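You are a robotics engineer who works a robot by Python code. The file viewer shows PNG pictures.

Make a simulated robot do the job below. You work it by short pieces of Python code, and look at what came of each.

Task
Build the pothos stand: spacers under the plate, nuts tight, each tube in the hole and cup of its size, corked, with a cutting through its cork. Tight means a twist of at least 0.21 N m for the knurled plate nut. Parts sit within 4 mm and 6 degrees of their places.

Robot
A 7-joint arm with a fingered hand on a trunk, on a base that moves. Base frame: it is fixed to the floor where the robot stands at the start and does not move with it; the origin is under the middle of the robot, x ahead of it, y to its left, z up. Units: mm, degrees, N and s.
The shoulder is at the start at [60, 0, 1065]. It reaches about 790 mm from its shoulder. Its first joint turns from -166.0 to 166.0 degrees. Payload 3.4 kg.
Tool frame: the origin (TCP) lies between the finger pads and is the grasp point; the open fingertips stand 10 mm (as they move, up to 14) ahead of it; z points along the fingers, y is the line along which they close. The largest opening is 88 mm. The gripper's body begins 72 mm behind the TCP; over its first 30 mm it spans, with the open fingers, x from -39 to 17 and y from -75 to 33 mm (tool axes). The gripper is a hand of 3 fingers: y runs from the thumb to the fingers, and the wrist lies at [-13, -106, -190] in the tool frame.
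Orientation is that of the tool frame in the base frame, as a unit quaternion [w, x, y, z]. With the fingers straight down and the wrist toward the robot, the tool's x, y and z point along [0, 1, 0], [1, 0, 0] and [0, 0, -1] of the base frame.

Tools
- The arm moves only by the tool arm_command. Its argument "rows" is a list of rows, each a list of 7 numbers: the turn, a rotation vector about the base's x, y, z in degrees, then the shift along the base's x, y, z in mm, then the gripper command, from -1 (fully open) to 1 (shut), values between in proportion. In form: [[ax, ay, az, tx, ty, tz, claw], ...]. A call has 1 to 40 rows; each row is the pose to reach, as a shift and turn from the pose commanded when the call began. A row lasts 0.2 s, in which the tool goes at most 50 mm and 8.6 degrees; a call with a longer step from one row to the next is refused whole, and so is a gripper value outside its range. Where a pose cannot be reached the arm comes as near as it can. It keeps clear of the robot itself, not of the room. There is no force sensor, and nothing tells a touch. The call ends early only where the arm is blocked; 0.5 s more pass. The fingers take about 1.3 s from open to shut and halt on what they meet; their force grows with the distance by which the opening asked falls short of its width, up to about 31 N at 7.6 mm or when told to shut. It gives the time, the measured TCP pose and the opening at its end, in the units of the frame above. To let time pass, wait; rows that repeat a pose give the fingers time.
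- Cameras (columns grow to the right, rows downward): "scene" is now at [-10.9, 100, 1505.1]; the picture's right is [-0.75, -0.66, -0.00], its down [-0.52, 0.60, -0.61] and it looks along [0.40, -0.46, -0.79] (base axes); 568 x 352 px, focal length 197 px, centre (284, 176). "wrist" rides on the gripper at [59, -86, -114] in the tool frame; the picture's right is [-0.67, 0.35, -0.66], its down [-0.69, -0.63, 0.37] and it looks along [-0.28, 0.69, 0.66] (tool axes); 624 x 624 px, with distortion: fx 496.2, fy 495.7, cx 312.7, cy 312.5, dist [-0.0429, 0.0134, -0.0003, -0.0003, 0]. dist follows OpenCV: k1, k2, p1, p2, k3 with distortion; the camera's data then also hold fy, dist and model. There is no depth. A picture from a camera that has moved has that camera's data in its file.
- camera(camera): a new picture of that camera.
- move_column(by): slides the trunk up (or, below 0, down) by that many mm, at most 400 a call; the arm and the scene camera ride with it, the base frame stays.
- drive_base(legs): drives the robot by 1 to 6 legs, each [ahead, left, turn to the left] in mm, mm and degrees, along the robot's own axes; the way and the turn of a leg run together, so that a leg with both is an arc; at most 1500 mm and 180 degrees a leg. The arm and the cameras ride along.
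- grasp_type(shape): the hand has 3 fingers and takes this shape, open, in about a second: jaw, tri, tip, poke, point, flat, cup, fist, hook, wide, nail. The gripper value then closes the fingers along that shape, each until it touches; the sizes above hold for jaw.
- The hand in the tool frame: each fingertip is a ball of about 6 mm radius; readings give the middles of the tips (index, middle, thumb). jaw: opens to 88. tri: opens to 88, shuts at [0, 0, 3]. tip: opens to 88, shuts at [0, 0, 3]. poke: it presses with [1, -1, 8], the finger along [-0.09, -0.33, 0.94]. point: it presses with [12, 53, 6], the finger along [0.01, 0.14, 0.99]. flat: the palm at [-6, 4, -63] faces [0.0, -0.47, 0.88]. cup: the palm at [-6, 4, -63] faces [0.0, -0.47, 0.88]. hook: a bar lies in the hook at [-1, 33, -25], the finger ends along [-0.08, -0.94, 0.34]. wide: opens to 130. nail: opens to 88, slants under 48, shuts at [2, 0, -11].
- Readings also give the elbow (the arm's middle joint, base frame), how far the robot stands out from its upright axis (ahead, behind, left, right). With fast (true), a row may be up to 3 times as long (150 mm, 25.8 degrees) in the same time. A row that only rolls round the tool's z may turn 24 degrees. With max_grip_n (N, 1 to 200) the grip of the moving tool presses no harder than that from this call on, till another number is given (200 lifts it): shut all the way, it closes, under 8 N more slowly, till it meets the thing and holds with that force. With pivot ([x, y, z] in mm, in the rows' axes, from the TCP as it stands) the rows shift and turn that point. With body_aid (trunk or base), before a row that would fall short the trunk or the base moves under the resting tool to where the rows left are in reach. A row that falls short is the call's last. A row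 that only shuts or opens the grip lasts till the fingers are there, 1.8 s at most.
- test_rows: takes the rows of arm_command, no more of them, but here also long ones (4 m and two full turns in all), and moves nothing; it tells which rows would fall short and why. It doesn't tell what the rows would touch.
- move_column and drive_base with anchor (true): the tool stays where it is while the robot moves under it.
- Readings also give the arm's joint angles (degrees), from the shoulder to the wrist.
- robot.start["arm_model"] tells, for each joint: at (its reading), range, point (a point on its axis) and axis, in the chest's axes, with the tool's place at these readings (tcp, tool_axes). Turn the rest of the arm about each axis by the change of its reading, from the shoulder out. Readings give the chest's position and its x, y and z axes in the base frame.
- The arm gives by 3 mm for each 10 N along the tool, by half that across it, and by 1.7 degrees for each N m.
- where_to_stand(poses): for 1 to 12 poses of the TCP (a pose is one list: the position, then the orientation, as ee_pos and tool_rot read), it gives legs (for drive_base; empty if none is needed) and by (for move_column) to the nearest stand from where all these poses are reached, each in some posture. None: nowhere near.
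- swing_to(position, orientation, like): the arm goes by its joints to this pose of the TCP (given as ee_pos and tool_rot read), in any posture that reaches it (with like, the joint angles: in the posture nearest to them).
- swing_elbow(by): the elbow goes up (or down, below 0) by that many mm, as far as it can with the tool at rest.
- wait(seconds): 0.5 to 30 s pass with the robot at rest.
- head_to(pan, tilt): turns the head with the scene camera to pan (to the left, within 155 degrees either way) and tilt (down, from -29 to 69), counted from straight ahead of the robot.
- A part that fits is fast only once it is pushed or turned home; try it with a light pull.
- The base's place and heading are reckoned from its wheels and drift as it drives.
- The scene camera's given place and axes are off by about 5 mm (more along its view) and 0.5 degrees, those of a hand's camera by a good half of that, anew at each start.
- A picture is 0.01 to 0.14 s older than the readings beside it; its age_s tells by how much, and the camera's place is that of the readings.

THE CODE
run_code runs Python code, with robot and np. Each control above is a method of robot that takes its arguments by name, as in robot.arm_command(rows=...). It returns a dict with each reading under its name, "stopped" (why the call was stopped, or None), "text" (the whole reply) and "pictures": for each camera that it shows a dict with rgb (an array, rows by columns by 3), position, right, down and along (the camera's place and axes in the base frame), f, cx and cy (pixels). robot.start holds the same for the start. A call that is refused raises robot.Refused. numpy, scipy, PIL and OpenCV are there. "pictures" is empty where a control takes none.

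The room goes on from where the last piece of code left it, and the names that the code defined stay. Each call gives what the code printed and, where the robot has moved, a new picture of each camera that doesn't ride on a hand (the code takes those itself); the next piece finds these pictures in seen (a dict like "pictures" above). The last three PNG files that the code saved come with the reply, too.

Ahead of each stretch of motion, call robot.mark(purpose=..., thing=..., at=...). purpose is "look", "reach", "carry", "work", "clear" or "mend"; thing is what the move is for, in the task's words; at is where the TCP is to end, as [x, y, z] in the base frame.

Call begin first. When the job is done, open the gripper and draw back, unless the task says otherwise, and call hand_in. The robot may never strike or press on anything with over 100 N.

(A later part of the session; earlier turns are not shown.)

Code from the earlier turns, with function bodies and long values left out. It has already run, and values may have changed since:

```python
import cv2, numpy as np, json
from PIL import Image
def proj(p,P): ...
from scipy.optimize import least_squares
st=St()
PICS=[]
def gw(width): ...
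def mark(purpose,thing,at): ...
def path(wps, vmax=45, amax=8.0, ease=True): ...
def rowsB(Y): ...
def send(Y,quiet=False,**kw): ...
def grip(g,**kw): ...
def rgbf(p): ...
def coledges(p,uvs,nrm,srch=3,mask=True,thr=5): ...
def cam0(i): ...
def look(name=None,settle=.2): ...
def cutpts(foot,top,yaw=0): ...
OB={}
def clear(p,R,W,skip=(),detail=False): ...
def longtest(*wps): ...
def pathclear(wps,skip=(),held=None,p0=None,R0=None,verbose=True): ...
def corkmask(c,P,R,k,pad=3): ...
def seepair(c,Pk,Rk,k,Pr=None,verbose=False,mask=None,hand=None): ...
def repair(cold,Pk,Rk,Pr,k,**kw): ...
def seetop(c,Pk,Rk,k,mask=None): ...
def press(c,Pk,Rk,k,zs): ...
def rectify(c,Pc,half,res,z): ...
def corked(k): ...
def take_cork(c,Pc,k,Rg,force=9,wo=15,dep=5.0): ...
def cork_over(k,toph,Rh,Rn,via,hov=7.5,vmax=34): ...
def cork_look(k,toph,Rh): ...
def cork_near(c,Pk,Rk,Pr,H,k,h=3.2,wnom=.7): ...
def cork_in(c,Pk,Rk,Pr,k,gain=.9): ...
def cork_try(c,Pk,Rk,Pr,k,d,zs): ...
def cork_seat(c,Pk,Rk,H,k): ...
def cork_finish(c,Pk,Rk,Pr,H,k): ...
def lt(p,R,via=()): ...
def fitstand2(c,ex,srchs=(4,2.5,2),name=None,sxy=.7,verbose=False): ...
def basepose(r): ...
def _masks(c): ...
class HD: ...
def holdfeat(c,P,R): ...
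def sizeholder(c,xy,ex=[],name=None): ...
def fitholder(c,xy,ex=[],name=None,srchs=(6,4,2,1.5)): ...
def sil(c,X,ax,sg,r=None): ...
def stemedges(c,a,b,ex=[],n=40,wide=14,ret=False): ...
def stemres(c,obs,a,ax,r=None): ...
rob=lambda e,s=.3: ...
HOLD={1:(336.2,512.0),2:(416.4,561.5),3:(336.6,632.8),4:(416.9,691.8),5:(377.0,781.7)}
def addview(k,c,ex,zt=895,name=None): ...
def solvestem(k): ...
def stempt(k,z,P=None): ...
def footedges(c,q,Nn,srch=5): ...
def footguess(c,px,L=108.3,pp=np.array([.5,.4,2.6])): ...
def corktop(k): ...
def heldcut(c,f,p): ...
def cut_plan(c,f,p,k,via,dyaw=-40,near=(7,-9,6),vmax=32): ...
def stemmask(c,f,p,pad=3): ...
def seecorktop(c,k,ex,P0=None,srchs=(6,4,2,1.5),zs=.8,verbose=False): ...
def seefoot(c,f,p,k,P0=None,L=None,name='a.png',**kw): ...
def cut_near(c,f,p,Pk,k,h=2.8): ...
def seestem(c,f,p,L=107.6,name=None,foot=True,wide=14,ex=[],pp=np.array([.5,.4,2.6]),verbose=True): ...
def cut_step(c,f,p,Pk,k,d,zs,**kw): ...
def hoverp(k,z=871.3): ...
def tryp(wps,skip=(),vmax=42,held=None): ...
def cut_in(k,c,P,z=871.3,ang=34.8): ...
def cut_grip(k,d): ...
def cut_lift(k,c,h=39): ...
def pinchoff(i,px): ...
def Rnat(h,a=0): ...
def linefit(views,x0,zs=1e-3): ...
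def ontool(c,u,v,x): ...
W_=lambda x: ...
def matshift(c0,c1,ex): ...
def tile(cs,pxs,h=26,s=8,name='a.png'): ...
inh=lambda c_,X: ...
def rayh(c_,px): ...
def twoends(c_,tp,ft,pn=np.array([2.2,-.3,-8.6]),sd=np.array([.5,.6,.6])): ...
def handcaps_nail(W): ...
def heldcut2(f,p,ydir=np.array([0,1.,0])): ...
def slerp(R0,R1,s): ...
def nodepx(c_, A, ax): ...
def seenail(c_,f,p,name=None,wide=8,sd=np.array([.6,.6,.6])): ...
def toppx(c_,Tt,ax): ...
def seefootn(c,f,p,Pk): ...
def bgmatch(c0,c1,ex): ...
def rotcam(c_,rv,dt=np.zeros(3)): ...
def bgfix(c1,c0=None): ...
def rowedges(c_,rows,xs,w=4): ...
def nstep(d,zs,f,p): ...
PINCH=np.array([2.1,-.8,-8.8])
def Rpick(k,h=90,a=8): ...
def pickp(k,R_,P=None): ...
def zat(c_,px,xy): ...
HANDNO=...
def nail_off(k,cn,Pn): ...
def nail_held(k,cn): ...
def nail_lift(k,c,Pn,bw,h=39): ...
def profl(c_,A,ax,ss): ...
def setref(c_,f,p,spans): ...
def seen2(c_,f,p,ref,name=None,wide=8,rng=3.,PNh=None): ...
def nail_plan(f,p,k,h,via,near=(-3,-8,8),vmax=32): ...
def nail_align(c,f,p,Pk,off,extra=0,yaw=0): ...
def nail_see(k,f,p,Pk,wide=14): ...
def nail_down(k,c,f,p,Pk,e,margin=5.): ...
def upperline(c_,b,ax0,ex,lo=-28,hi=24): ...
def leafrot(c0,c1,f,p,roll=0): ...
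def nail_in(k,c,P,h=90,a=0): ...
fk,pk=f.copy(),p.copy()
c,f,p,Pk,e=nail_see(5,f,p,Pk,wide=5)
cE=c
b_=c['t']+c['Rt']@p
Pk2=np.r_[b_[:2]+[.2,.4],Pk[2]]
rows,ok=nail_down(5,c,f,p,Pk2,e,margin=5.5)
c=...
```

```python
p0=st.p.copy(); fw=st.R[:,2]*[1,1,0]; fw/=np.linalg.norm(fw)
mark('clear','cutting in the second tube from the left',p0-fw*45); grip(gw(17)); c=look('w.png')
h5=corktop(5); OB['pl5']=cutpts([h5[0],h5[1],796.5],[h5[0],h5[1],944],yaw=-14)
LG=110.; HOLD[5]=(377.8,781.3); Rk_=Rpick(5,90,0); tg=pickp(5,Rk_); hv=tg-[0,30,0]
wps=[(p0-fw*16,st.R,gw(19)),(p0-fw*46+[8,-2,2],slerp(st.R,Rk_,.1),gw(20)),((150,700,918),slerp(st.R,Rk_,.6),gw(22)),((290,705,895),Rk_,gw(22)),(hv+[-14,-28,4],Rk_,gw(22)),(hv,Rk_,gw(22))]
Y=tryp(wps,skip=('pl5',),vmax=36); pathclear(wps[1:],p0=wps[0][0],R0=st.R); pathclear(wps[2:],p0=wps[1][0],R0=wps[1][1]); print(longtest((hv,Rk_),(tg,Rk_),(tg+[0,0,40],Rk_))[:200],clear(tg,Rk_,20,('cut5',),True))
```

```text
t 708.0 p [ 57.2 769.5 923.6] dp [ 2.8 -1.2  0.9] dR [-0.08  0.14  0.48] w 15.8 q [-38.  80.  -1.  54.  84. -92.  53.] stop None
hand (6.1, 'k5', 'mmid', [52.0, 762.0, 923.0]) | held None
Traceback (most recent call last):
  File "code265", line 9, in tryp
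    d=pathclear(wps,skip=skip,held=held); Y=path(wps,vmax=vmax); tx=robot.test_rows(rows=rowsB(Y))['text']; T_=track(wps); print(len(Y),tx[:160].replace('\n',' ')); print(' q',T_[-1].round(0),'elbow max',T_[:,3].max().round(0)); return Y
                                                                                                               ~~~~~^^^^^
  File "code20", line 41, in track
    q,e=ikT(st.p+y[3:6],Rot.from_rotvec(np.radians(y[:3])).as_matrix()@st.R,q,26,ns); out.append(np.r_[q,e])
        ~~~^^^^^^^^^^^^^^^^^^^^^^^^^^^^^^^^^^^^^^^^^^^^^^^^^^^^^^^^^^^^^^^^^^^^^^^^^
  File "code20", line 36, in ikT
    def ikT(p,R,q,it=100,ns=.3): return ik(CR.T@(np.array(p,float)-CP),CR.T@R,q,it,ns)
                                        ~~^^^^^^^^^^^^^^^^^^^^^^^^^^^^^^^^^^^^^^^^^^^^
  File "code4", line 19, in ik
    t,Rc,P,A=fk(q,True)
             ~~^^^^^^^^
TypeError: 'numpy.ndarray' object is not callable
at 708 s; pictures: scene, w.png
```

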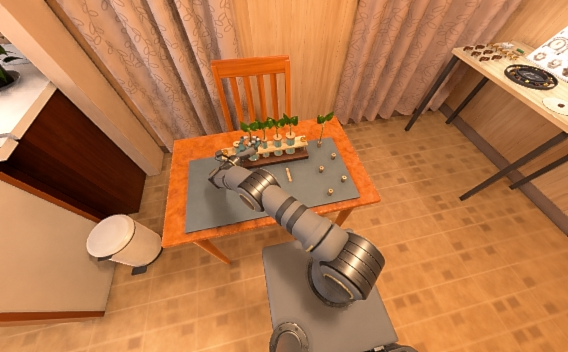

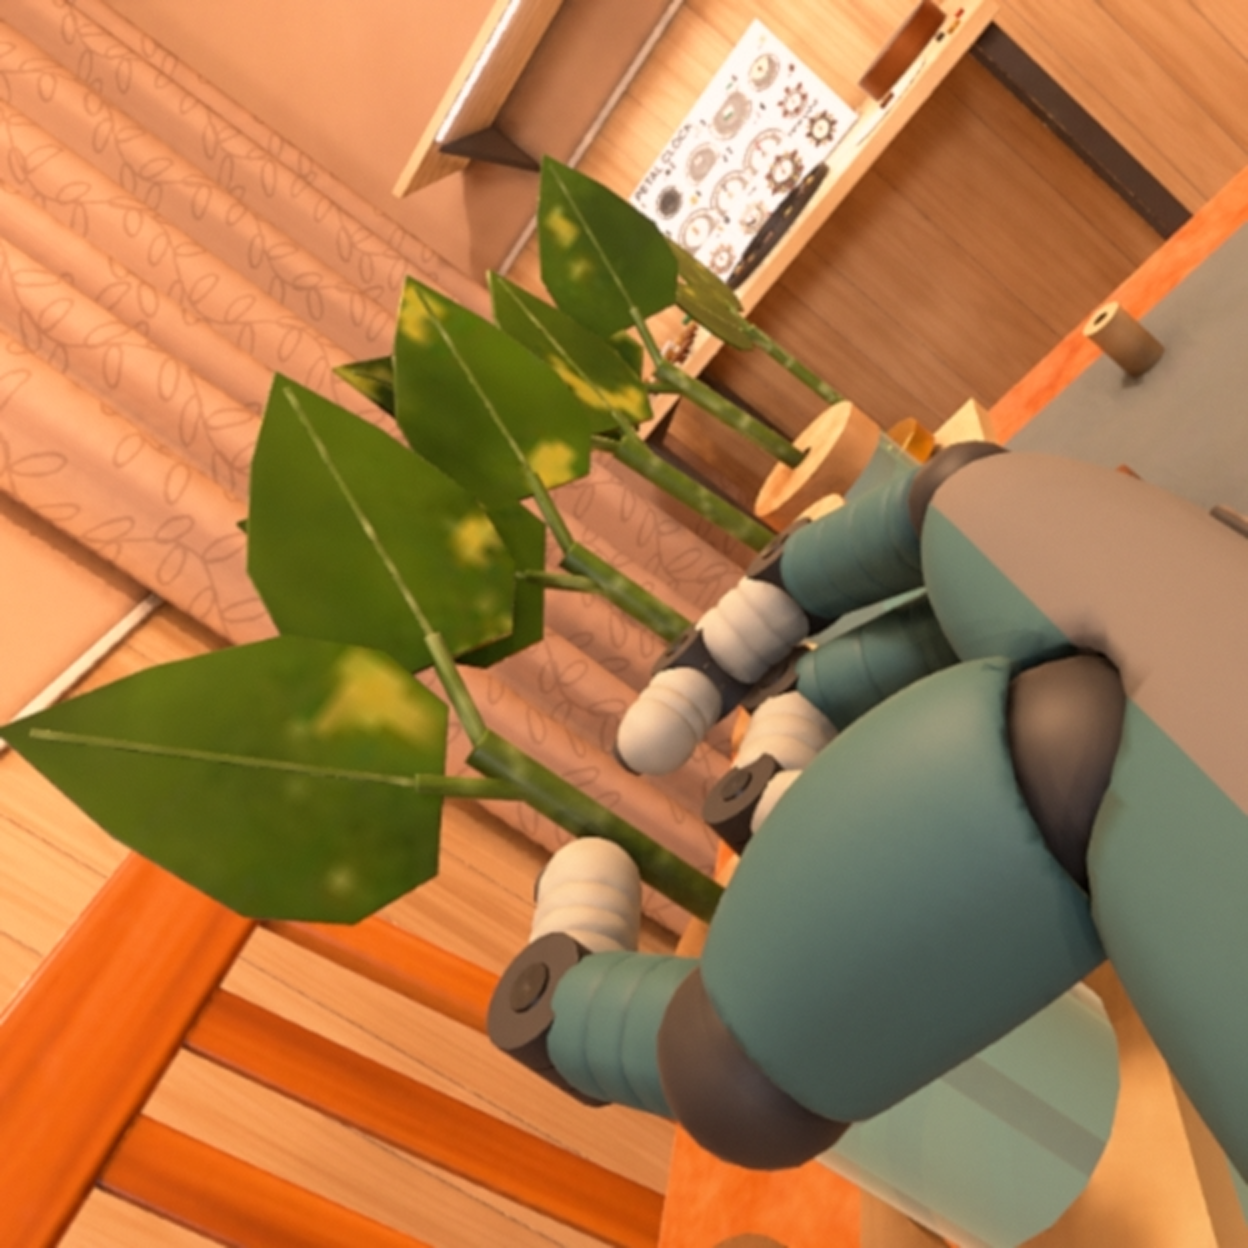

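```python
import linecache,ast
src=''.join(linecache.getlines('code4')); 
for n_ in ast.parse(src).body:
    if isinstance(n_,ast.FunctionDef) and n_.name=='fk': exec(ast.get_source_segment(src,n_),globals()); print('restored')
print(callable(fk))
Y=tryp(wps,skip=('pl5',),vmax=36); pathclear(wps[1:],p0=wps[0][0],R0=st.R); pathclear(wps[2:],p0=wps[1][0],R0=wps[1][1]); print(longtest((hv,Rk_),(tg,Rk_),(tg+[0,0,40],Rk_))[:200],clear(tg,Rk_,20,('cut5',),True))
```

```text
restored
True
hand (6.1, 'k5', 'mmid', [52.0, 762.0, 923.0]) | held None
Traceback (most recent call last):
  File "code265", line 9, in tryp
    d=pathclear(wps,skip=skip,held=held); Y=path(wps,vmax=vmax); tx=robot.test_rows(rows=rowsB(Y))['text']; T_=track(wps); print(len(Y),tx[:160].replace('\n',' ')); print(' q',T_[-1].round(0),'elbow max',T_[:,3].max().round(0)); return Y
                                                                                                               ~~~~~^^^^^
  File "code20", line 41, in track
    q,e=ikT(st.p+y[3:6],Rot.from_rotvec(np.radians(y[:3])).as_matrix()@st.R,q,26,ns); out.append(np.r_[q,e])
        ~~~^^^^^^^^^^^^^^^^^^^^^^^^^^^^^^^^^^^^^^^^^^^^^^^^^^^^^^^^^^^^^^^^^^^^^^^^^
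  File "code20", line 36, in ikT
    def ikT(p,R,q,it=100,ns=.3): return ik(CR.T@(np.array(p,float)-CP),CR.T@R,q,it,ns)
                                        ~~^^^^^^^^^^^^^^^^^^^^^^^^^^^^^^^^^^^^^^^^^^^^
  File "code4", line 19, in ik
    t,Rc,P,A=fk(q,True)
             ~~^^^^^^^^
TypeError: 'numpy.ndarray' object is not callable
at 708 s; pictures: scene
```

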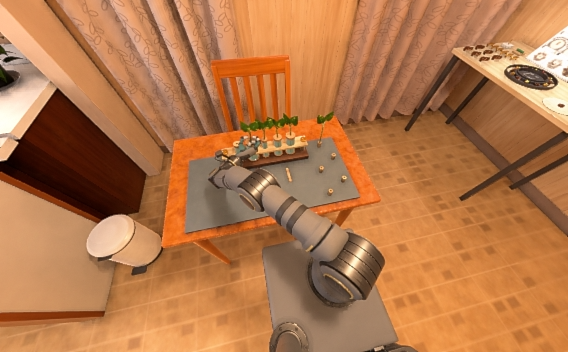

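```python
last=None
for i_ in range(1,400):
    s_src=''.join(linecache.getlines('code%d'%i_))
    if 'def fk(' in s_src:
        for n_ in ast.parse(s_src).body:
            if isinstance(n_,ast.FunctionDef) and n_.name=='fk': last=(i_,ast.get_source_segment(s_src,n_))
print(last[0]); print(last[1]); exec(last[1],globals())
Y=tryp(wps,skip=('pl5',),vmax=36); pathclear(wps[1:],p0=wps[0][0],R0=st.R); pathclear(wps[2:],p0=wps[1][0],R0=wps[1][1]); print(longtest((hv,Rk_),(tg,Rk_),(tg+[0,0,40],Rk_))[:200],clear(tg,Rk_,20,('cut5',),True))
```

```text
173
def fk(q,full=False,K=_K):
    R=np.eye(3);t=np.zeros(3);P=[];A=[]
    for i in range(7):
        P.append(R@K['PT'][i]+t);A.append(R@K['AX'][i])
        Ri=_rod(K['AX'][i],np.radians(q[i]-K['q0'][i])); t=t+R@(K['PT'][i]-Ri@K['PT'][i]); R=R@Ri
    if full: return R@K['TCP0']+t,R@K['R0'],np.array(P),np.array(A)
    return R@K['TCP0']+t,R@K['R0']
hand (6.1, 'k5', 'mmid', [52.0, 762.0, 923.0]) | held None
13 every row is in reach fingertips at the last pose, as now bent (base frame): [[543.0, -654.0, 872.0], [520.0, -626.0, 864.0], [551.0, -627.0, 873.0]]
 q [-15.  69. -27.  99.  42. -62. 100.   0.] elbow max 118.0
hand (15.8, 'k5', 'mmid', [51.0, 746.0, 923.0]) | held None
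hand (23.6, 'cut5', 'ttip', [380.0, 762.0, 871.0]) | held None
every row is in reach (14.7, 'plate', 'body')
at 708 s; pictures: scene
```

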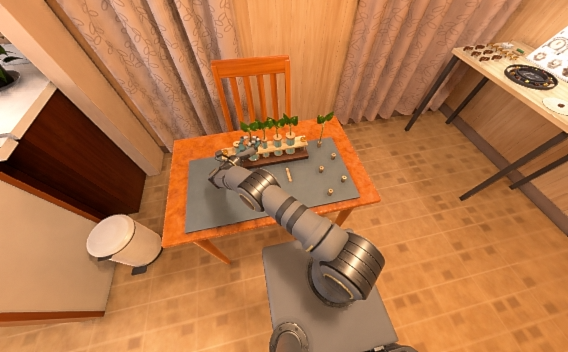

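```python
H5=98; Rk_=Rpick(5,H5,0); tg=pickp(5,Rk_); fw5=np.array([np.cos(np.radians(H5)),np.sin(np.radians(H5)),0]); hv=tg-fw5*30
wps=[(p0-fw*16,st.R,gw(19)),(p0-fw*46+[8,-2,2],slerp(st.R,Rk_,.1),gw(20)),((150,700,918),slerp(st.R,Rk_,.5),gw(22)),((290,705,895),slerp(st.R,Rk_,.9),gw(22)),(hv+[-12,-28,4],Rk_,gw(22)),(hv,Rk_,gw(22))]
Y=tryp(wps,skip=('pl5',),vmax=36); d1=pathclear(wps[2:],p0=wps[1][0],R0=wps[1][1]); lt=longtest((hv,Rk_),(tg,Rk_),(tg+[0,0,40],Rk_)); print(lt[:60],clear(tg,Rk_,20,('cut5',),True))
if d1>15 and lt.startswith('every') and robot.test_rows(rows=rowsB(Y))['text'].startswith('every'):
    mark('reach','cutting 5',hv); send(Y); c=look('w.png'); cur=5
    P=addview(5,c,HANDNO); print(P.round(2)); solvestem(5)
```

```text
hand (6.1, 'k5', 'mmid', [52.0, 762.0, 923.0]) | held None
13 every row is in reach fingertips at the last pose, as now bent (base frame): [[543.0, -658.0, 872.0], [517.0, -634.0, 864.0], [548.0, -631.0, 873.0]]
 q [-13.  70. -30. 101.  29. -65. 109.   0.] elbow max 119.0
hand (23.9, 'cut5', 'ttip', [383.0, 762.0, 871.0]) | held None
every row is in reach (24.0, 'hold3', 'wrist')
t 711.6 p [386.4 760.7 870.9] dp [ 3.4 -1.2 -0.2] dR [-0.05  0.16  0.12] w 21.3 q [-11.  68. -27. 101.  27. -66. 107.] stop None
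[378.93 780.85 792.8 ]
5 off [0.43 0.4 ] lean deg [0.8  0.79] sd [0.12 0.12] r 2.83 [(151, 80, np.float64(0.2)), (203, 80, np.float64(0.17)), (235, 72, np.float64(0.13)), (255, 53, np.float64(0.19)), (279, 25, np.float64(0.12))]
at 712 s; pictures: scene, w.png
```

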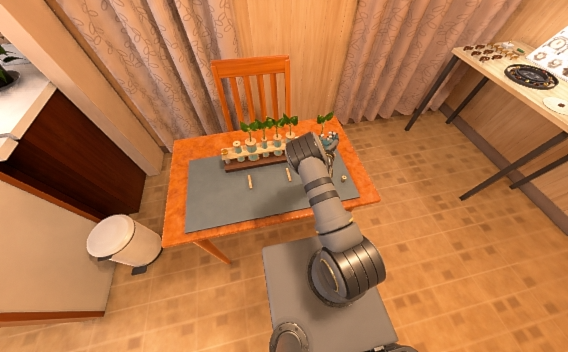

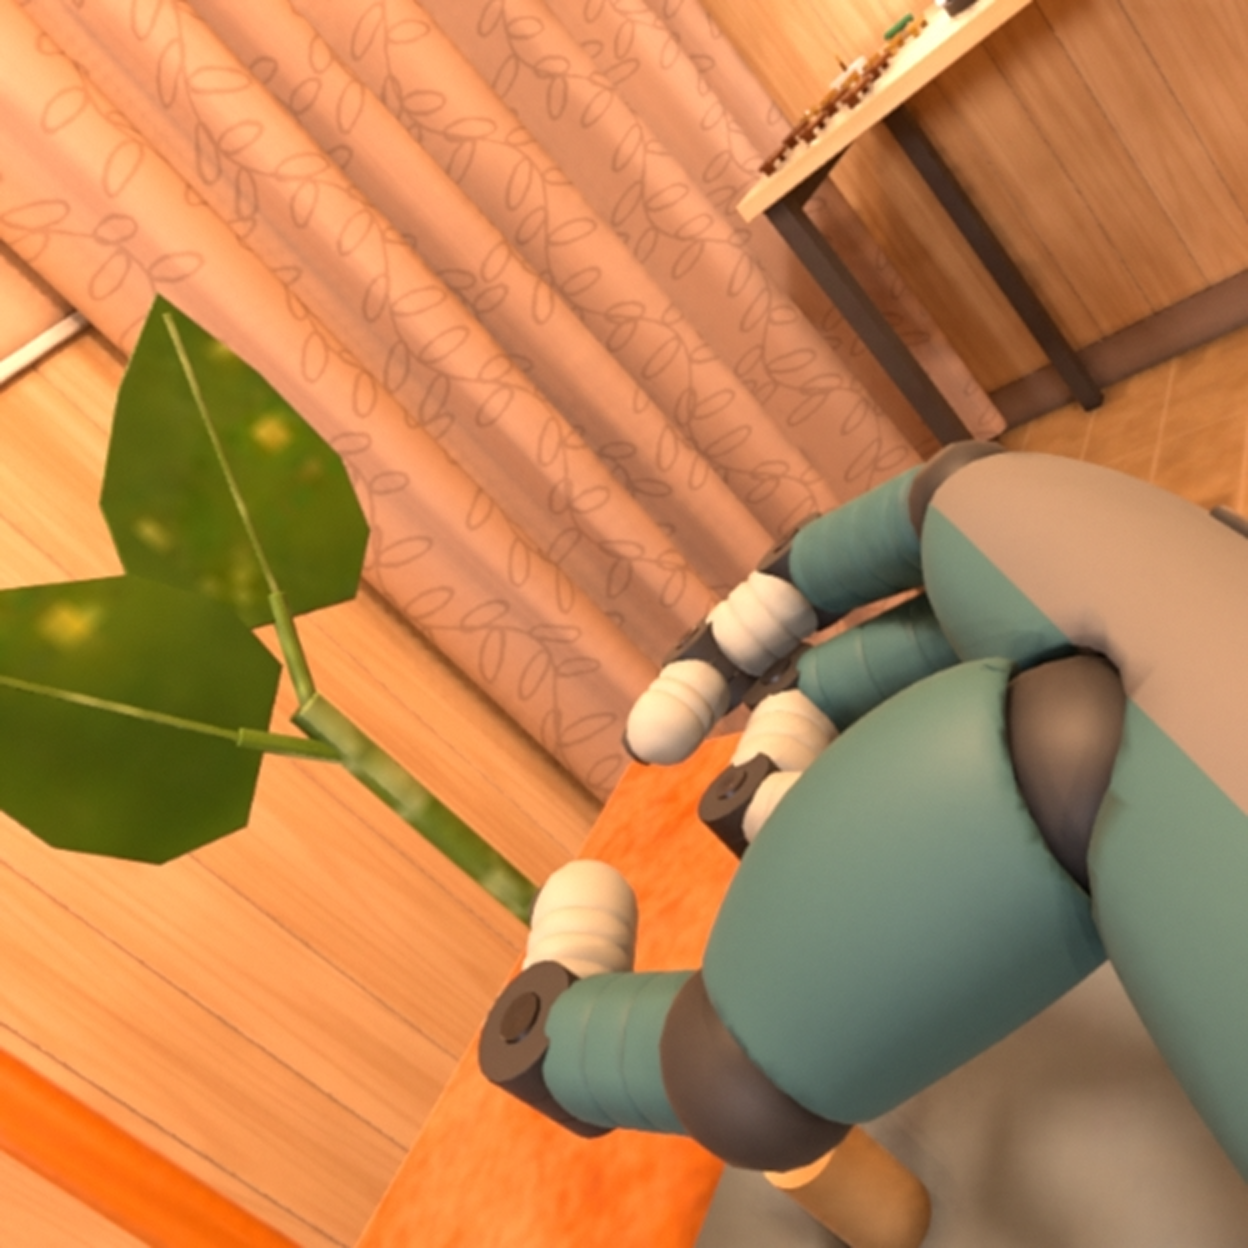

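```python
c,P,d=nail_in(5,c,P+[.5,-1.2,0],h=H5)
```

```text
t 712.9 p [380.6 790.7 871.6] dp [ 2.5 -0.2  0.8] dR [0.03 0.17 0.11] w 16.7 q [-10.  70. -26.  94.  29. -62. 103.] stop None
holder [378.94 780.8  793.59] dev [ 1.75 -0.46  0.54]
stem-pinch (model) [0.24 0.69 0.59] (picture) [0.26 0.67 0.59] in hand [ 2.7  -0.46 -8.18] L 109.6 [46, 47]
at 713 s; pictures: scene, w.png
```

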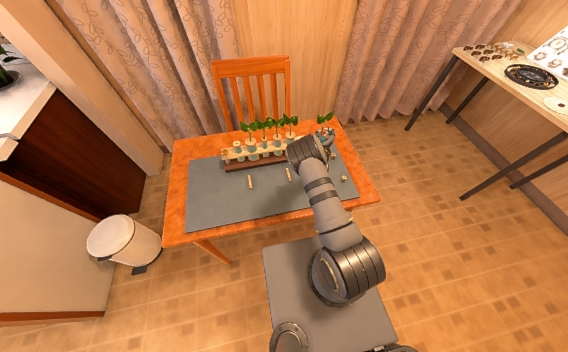

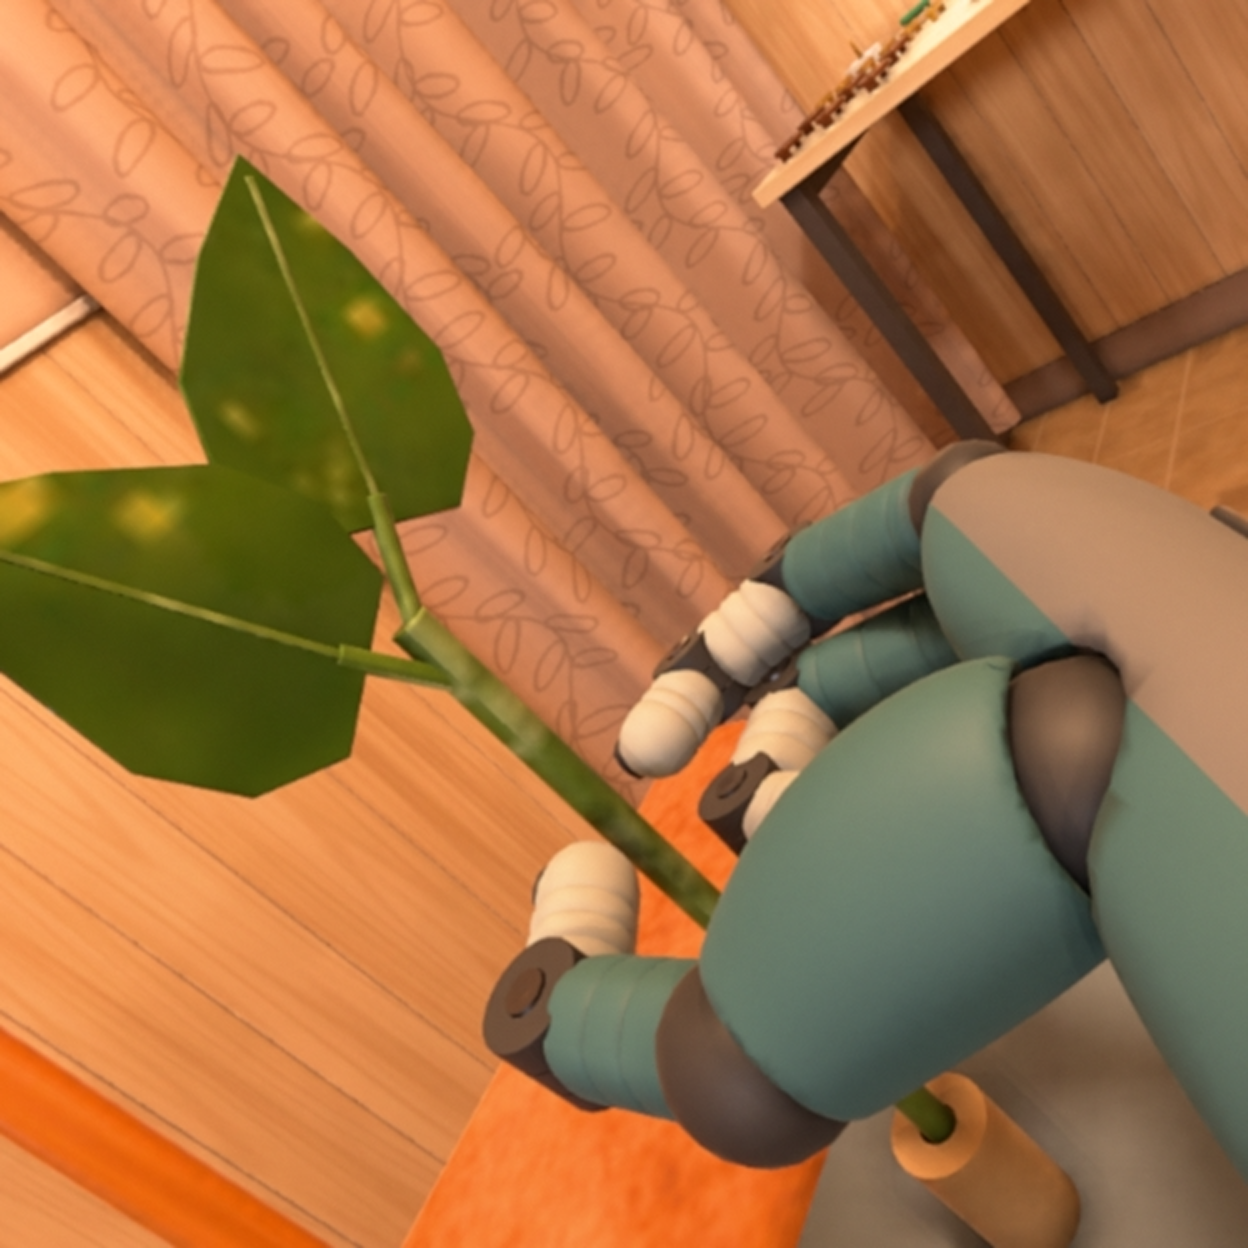

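```python
grip(1.,max_grip_n=5); cg=look('a.png'); Pn,bw=nail_held(5,cg)
if np.linalg.norm(inh(cg,bw)-PINCH)<.9:
    f0,p0_=seen2(cg,inh(cg,Pn-[0,0,29.7]),inh(cg,bw),[]); ref0=setref(cg,f0,p0_,[(120,145)])
    c,Ls=nail_lift(5,cg,Pn,bw); f,p=seen2(c,f0,p0_,ref0,'a.png',wide=18); print('angle about y',np.degrees(np.arcsin((f-p)[2]/Ls)).round(2))
```

```text
t 714.4 p [380.4 790.6 871.3] dp [ 2.4 -0.3  0.5] dR [-0.05  0.15  0.12] w 1.3 q [-10.  70. -26.  94.  29. -62. 103.] stop None
holder [379.01 780.75 793.72] pinch in hand [ 2.1  -1.84 -7.99] n [ 0.   -0.79  0.61] off 1.32 L 109.32 [20, 15]
at 714 s; pictures: scene, a.png
```

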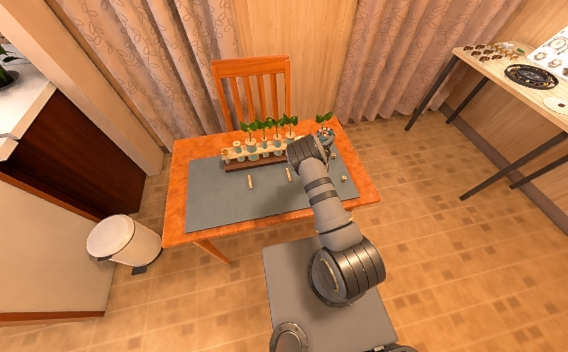

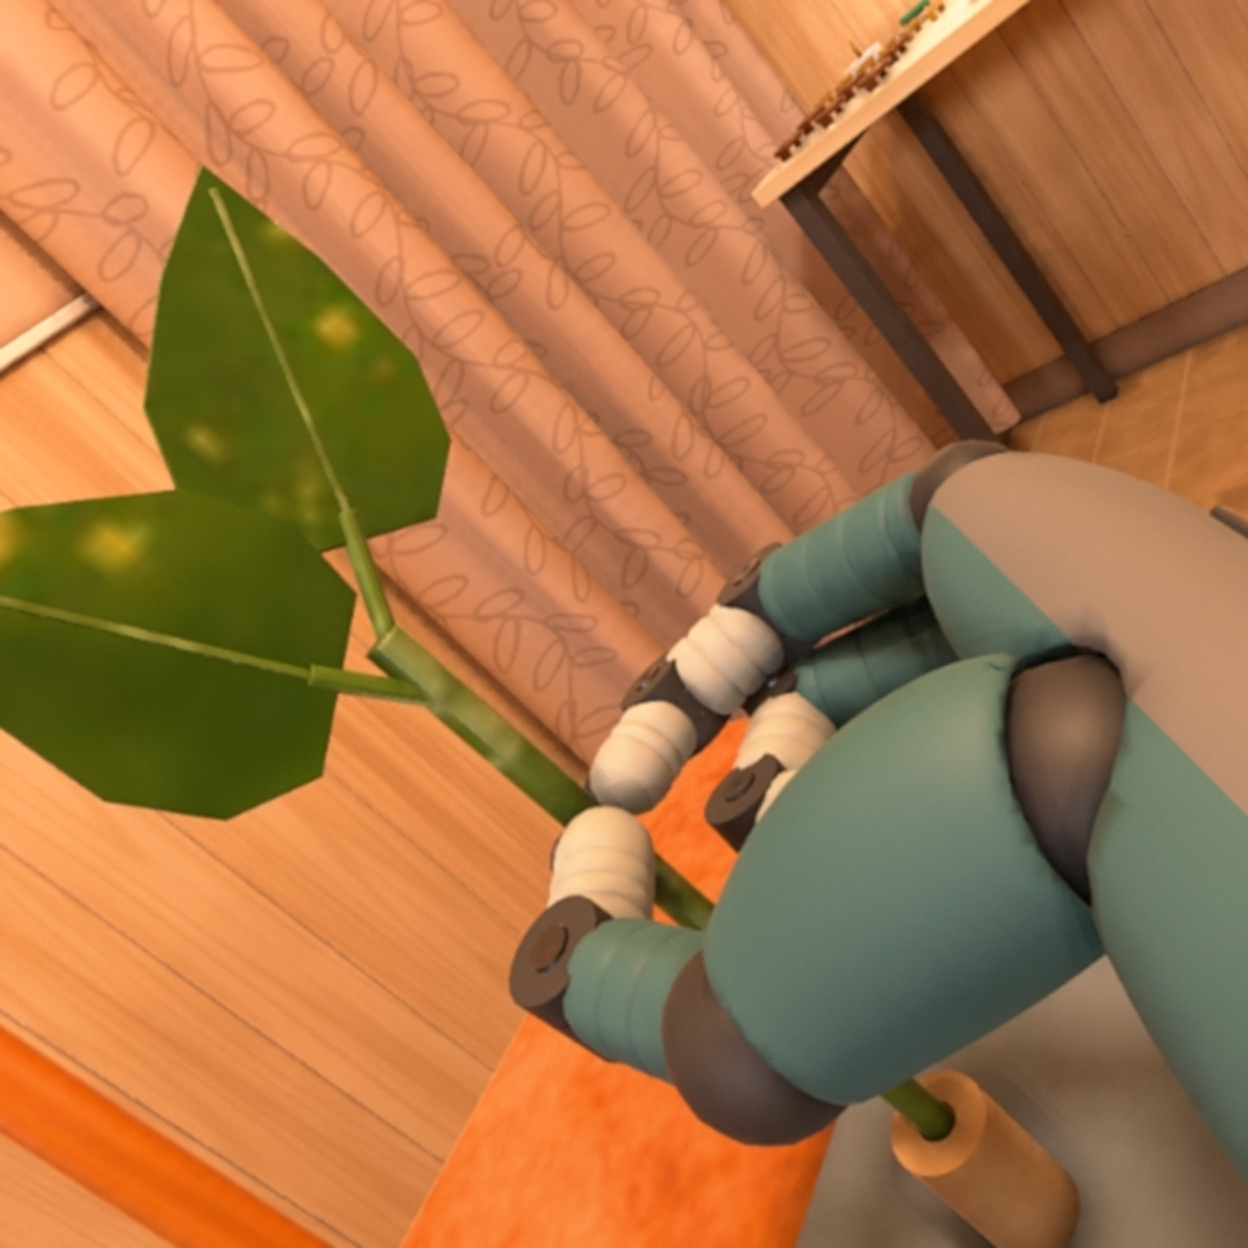

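```python
bw=cg['t']+cg['Rt']@np.array([2.1,-2.0,-8.2])
f0,p0_=seen2(cg,inh(cg,Pn-[0,0,29.7]),inh(cg,bw),[]); ref0=setref(cg,f0,p0_,[(120,145)])
c,Ls=nail_lift(5,cg,Pn,bw); f,p=seen2(c,f0,p0_,ref0,'a.png',wide=18); print('angle about y',np.degrees(np.arcsin((f-p)[2]/Ls)).round(2))
```

```text
pic 281 foot [-107.21    0.54   -8.52] pinch [ 2.06 -3.08 -7.43] r 2.81 px [515.9 601.8] tilt [-1.08  1.1 ] match [] [37, 41]
tilt [-0.11  0.67]
t 715.8 p [378.8 791.6 907.2] dp [ 0.8  0.3 -2.6] dR [-0.05  0.15  0.12] w 0.7 q [-12.  64. -28.  99.  28. -59. 104.] stop None
pic 282 foot [-107.15    0.41   -6.17] pinch [ 2.12 -3.21 -7.31] r 2.79 px [509.7 601.9] tilt [-0.92 -0.05] match [(np.float64(0.0), np.float64(0.99))] [60, 61]
angle about y 0.6
at 716 s; pictures: scene, w.png, a.png
```

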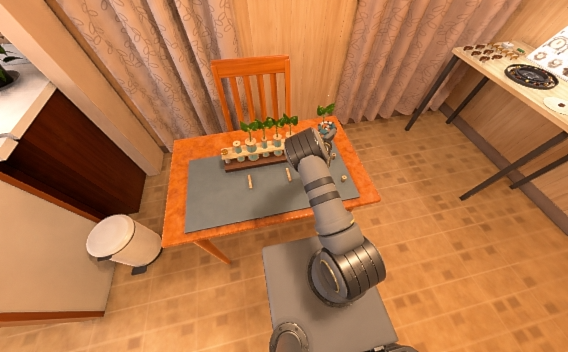

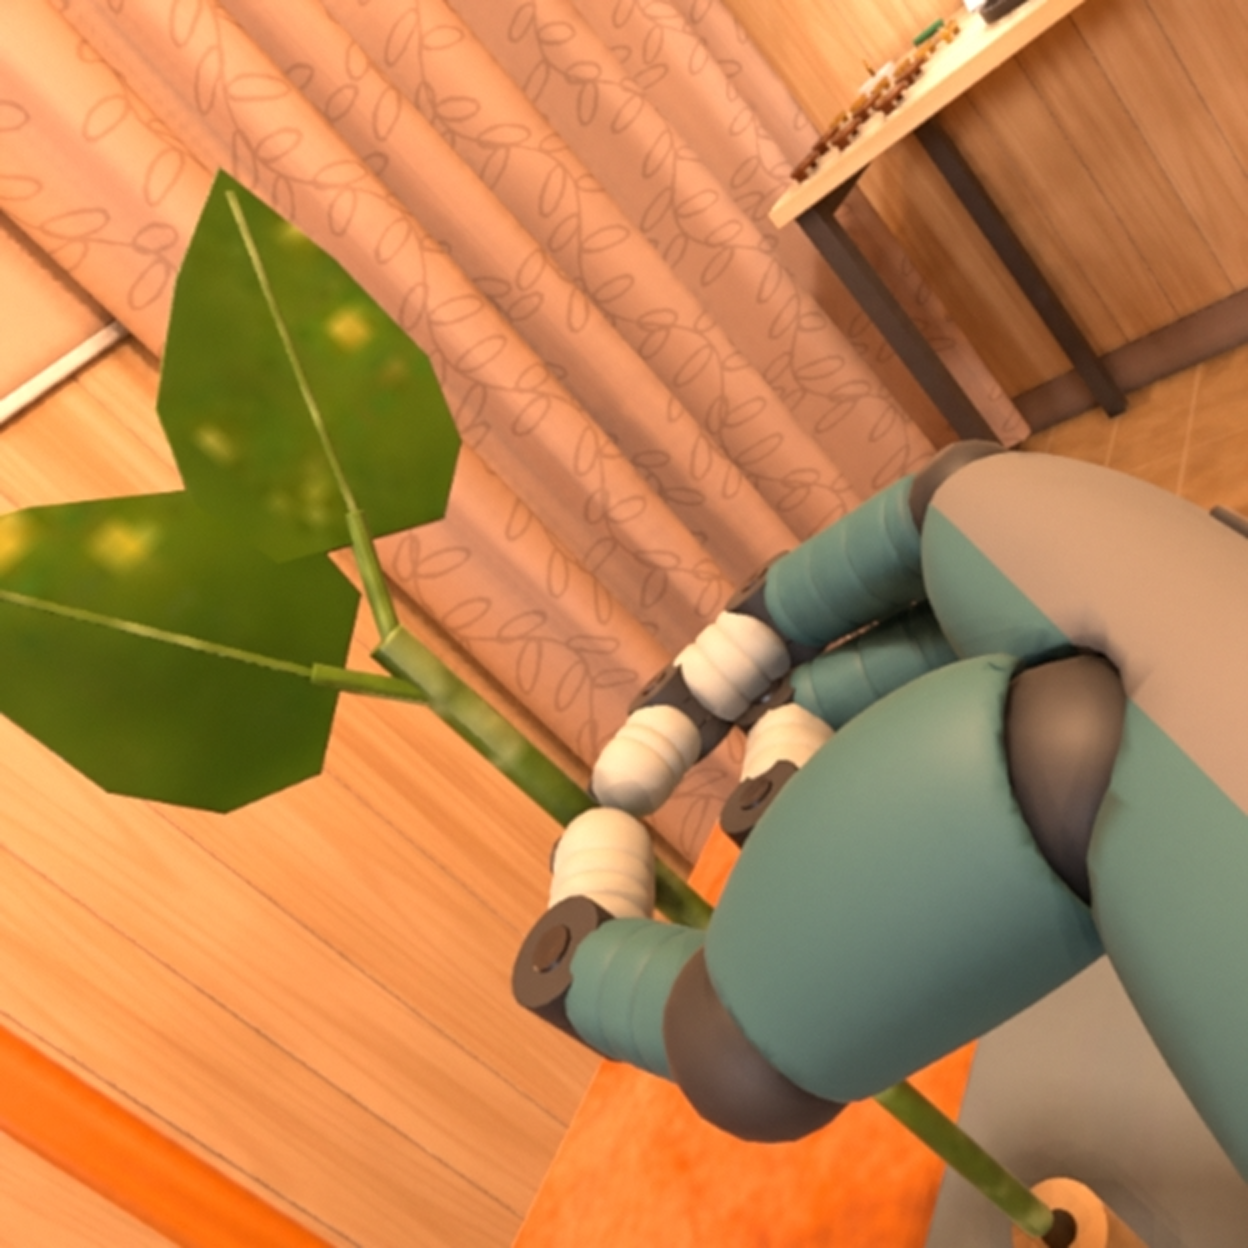

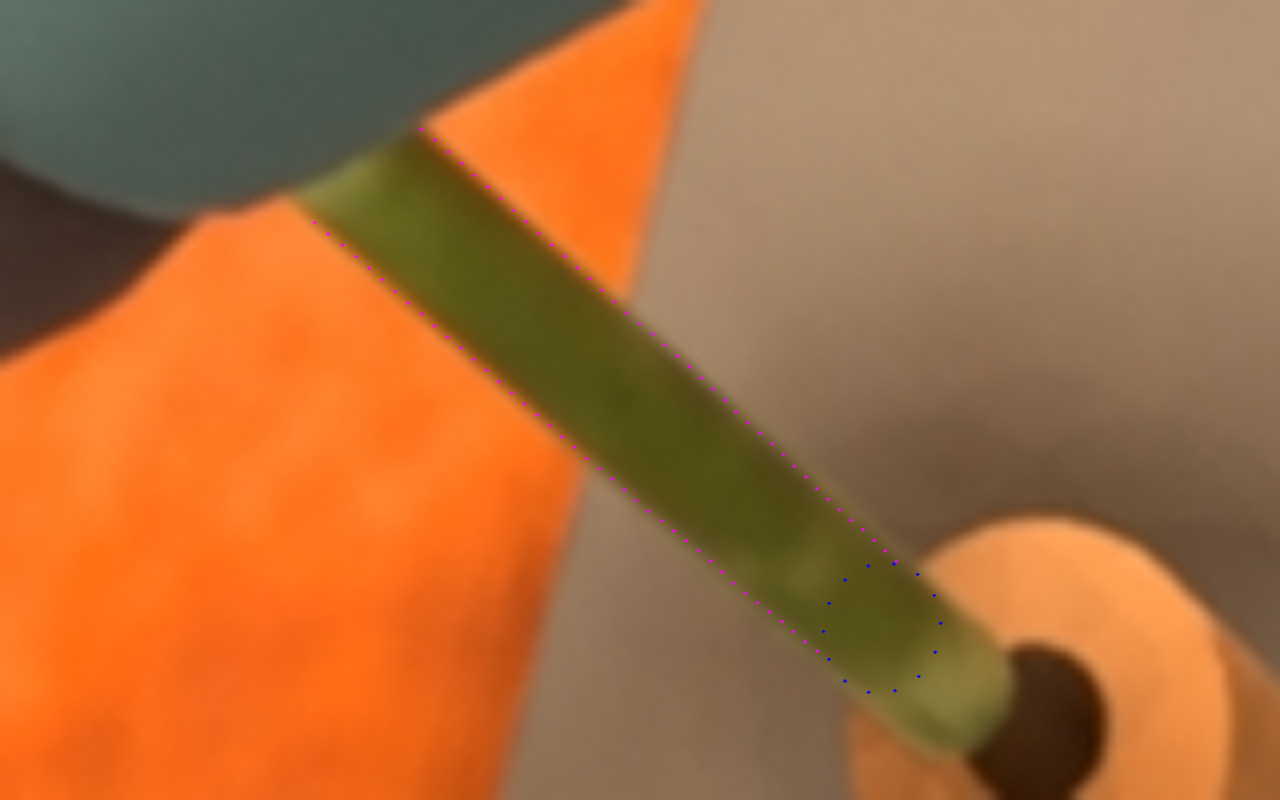

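```python
ids=[246,252,259,262,271,275,281,282]; tl=[]
for i_ in ids:
    im=PICS[i_]['rgb'][365:465,250:350].astype(float); im=(255*(im/255)**.7).astype(np.uint8); im=np.ascontiguousarray(cv2.resize(im,None,fx=3.6,fy=3.6,interpolation=cv2.INTER_CUBIC)); cv2.putText(im,str(i_),(5,20),0,.7,(0,0,255),2); tl.append(im)
Image.fromarray(np.vstack([np.hstack(tl[:4]),np.hstack(tl[4:])])).save('a.png')
def tipcirc(c_,x,y,r,a0,a1):
    th=np.radians(np.arange(a0,a1,6.)); Nn=np.c_[np.cos(th),np.sin(th)]; cen=np.array([x,y],float)
    for it in range(3):
        E,ok,bb=coledges(c_,cen+r*Nn,Nn,4 if it==0 else 2,mask=False,thr=8)
        cen=least_squares(lambda v:np.linalg.norm(E[ok]-v,axis=1)-r,cen,loss='cauchy',f_scale=.4).x
    return cen
for i_ in ids:
    c_=cam0(i_); th_=tipcirc(c_,303,424,24.5,190,335); ix=tipcirc(c_,317,385,19.5,100,235)
    b_=c_['t']+c_['Rt']@PINCH; I=rgbf(PICS[i_]); 
    # stem line just above the pinch
    best=None
    for an in (0,-12,-22,8):
        ax_=c_['Rt']@np.array([np.cos(np.radians(an)),0,-np.sin(np.radians(an))]); obs=stemedges(c_,b_+ax_*7,b_+ax_*22,[],n=30,wide=12)
        o=c_['position']; n_=np.cross(ax_,b_-o); n_/=np.linalg.norm(n_); so=least_squares(lambda x:rob(stemres(c_,obs,b_+n_*x[0],(ax_+n_*x[1])/np.linalg.norm(ax_+n_*x[1]),2.8)),[0,0.])
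        if best is None or so.cost/len(so.fun)<best[0]: best=(so.cost/len(so.fun),so.x,n_,ax_)
    _,x_,n_,ax_=best; qa=proj(c_,b_+n_*x_[0])[0]; qb=proj(c_,b_+n_*x_[0]+(ax_+n_*x_[1])*10)[0]; t_=(qb-qa)/np.linalg.norm(qb-qa); nn=np.array([t_[1],-t_[0]]); nn*=np.sign(nn[1])
    print(i_,'thumb',th_.round(1),'index',ix.round(1),'off',x_[0].round(2),'px dist thumb,index',((th_-qa)@nn).round(1),((ix-qa)@nn).round(1))
```

```text
246 thumb [307.9 422.7] index [318.4 384.7] off -0.03 px dist thumb,index 10.5 -25.7
252 thumb [303.9 423.3] index [316.1 388.3] off 1.42 px dist thumb,index 9.1 -27.4
259 thumb [305.  422.8] index [319.2 383.2] off 0.21 px dist thumb,index 10.3 -26.9
262 thumb [304.9 422.3] index [317.9 386.1] off 0.75 px dist thumb,index 9.6 -27.4
271 thumb [305.6 423.1] index [317.5 382.1] off 0.3 px dist thumb,index 11.0 -28.2
275 thumb [305.2 423.1] index [315.2 385.7] off 0.94 px dist thumb,index 9.5 -27.0
281 thumb [302.4 427.4] index [314.  387.7] off 2.72 px dist thumb,index 7.3 -30.2
282 thumb [302.1 428.2] index [315.1 388.8] off 2.91 px dist thumb,index 7.3 -30.7
at 716 s; pictures: a.png
```

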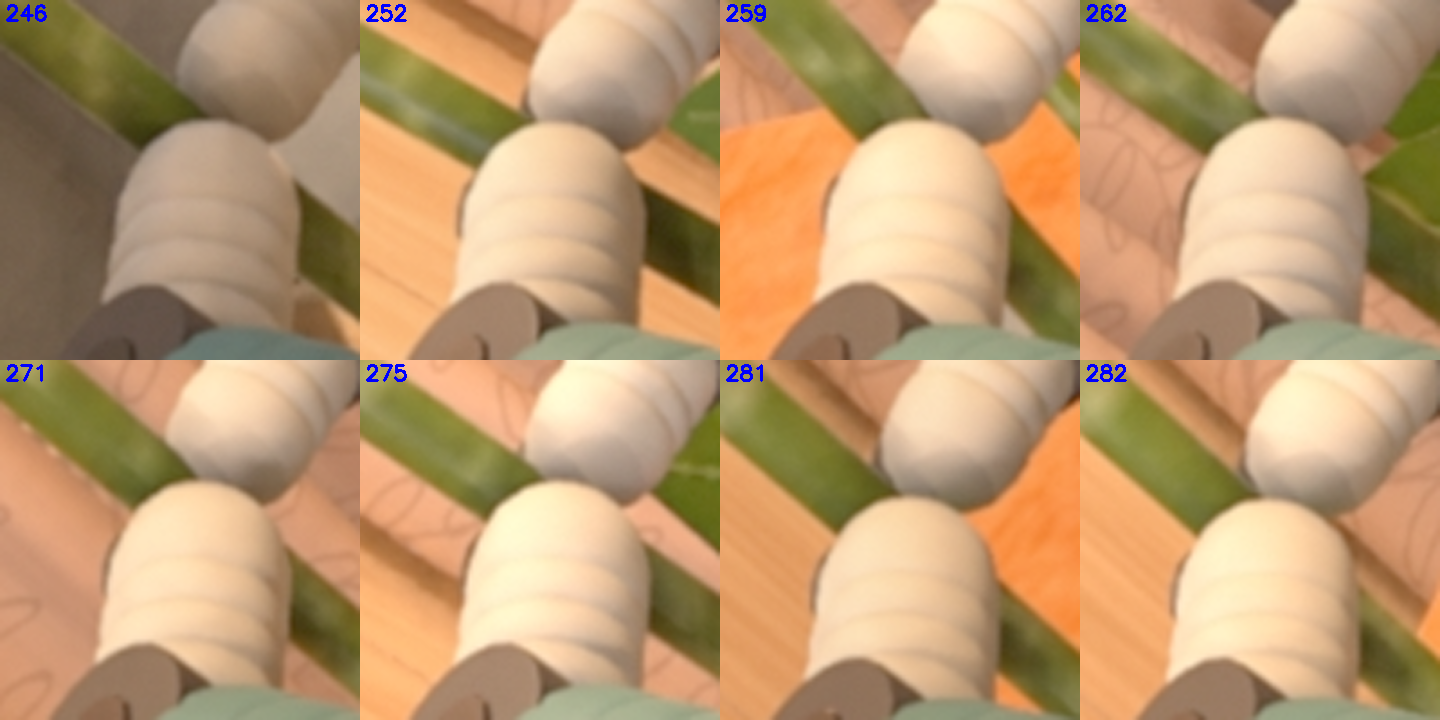

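```python
def seat(c_):
    th_=tipcirc(c_,303,426,24.5,190,335); ix=tipcirc(c_,316,387,19.5,100,235); b_=c_['t']+c_['Rt']@PINCH; best=None
    for an in (0,-12,-22,8):
        ax_=c_['Rt']@np.array([np.cos(np.radians(an)),0,-np.sin(np.radians(an))]); obs=stemedges(c_,b_+ax_*7,b_+ax_*22,[],n=30,wide=16)
        o=c_['position']; n_=np.cross(ax_,b_-o); n_/=np.linalg.norm(n_); so=least_squares(lambda x:rob(stemres(c_,obs,b_+n_*x[0],(ax_+n_*x[1])/np.linalg.norm(ax_+n_*x[1]),2.8)),[0,0.])
        if best is None or so.cost/len(so.fun)<best[0]: best=(so.cost/len(so.fun),so.x,n_,ax_)
    _,x_,n_,ax_=best; qa=proj(c_,b_+n_*x_[0])[0]; qb=proj(c_,b_+n_*x_[0]+(ax_+n_*x_[1])*10)[0]; t_=(qb-qa)/np.linalg.norm(qb-qa); nn=np.array([t_[1],-t_[0]]); nn*=np.sign(nn[1])
    print(c_['i'],'thumb',th_.round(1),'index',ix.round(1),'off',x_[0].round(2),'px dist thumb,index',((th_-qa)@nn).round(1),((ix-qa)@nn).round(1))
p=np.array([2.1,-2.7,-6.7]); f=footguess(c,(518.8,609.8),Ls,p); f,p=seen2(c,f,p,[],'a.png',wide=4); ref=setref(c,f,p,[(1.5,32),(120,145)]); c282=c
del OB['cut5']; cur=5
Rm=slerp(st.R,Rnat(84,3),.3); wps=[(st.p+[-3,-25,12],st.R),((325,700,945),Rm)]
pathclear(wps,held=heldcut2(f,p),skip=('hold5',)); Y=path(wps,vmax=30); tx=robot.test_rows(rows=rowsB(Y))['text']; print(len(Y),tx[:30])
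if tx.startswith('every'):
    mark('carry','cutting 5 to the cork of the leftmost tube',wps[-1][0]); send(Y); c=look('w.png'); seat(c)
```

```text
pic 282 foot [-107.19    0.48   -6.08] pinch [ 2.1  -2.76 -6.68] r 2.81 px [509.5 601.8] tilt [-0.76  0.25] match [] [60, 61]
hand (44.8, 'plate', 'body', [378.0, 783.0, 914.0]) | held (43.3, 'plate', [325.0, 700.0, 945.0])
6 every row is in reach
fingerti
t 717.4 p [326.4 698.5 943.9] dp [ 1.4 -1.5 -1.1] dR [-0.35  0.11  0.23] w 0.7 q [-24.  48. -27. 126.  37. -70. 101.] stop None
283 thumb [302.  427.6] index [315.8 387. ] off 2.9 px dist thumb,index 7.1 -32.6
at 717 s; pictures: scene, a.png, w.png
```

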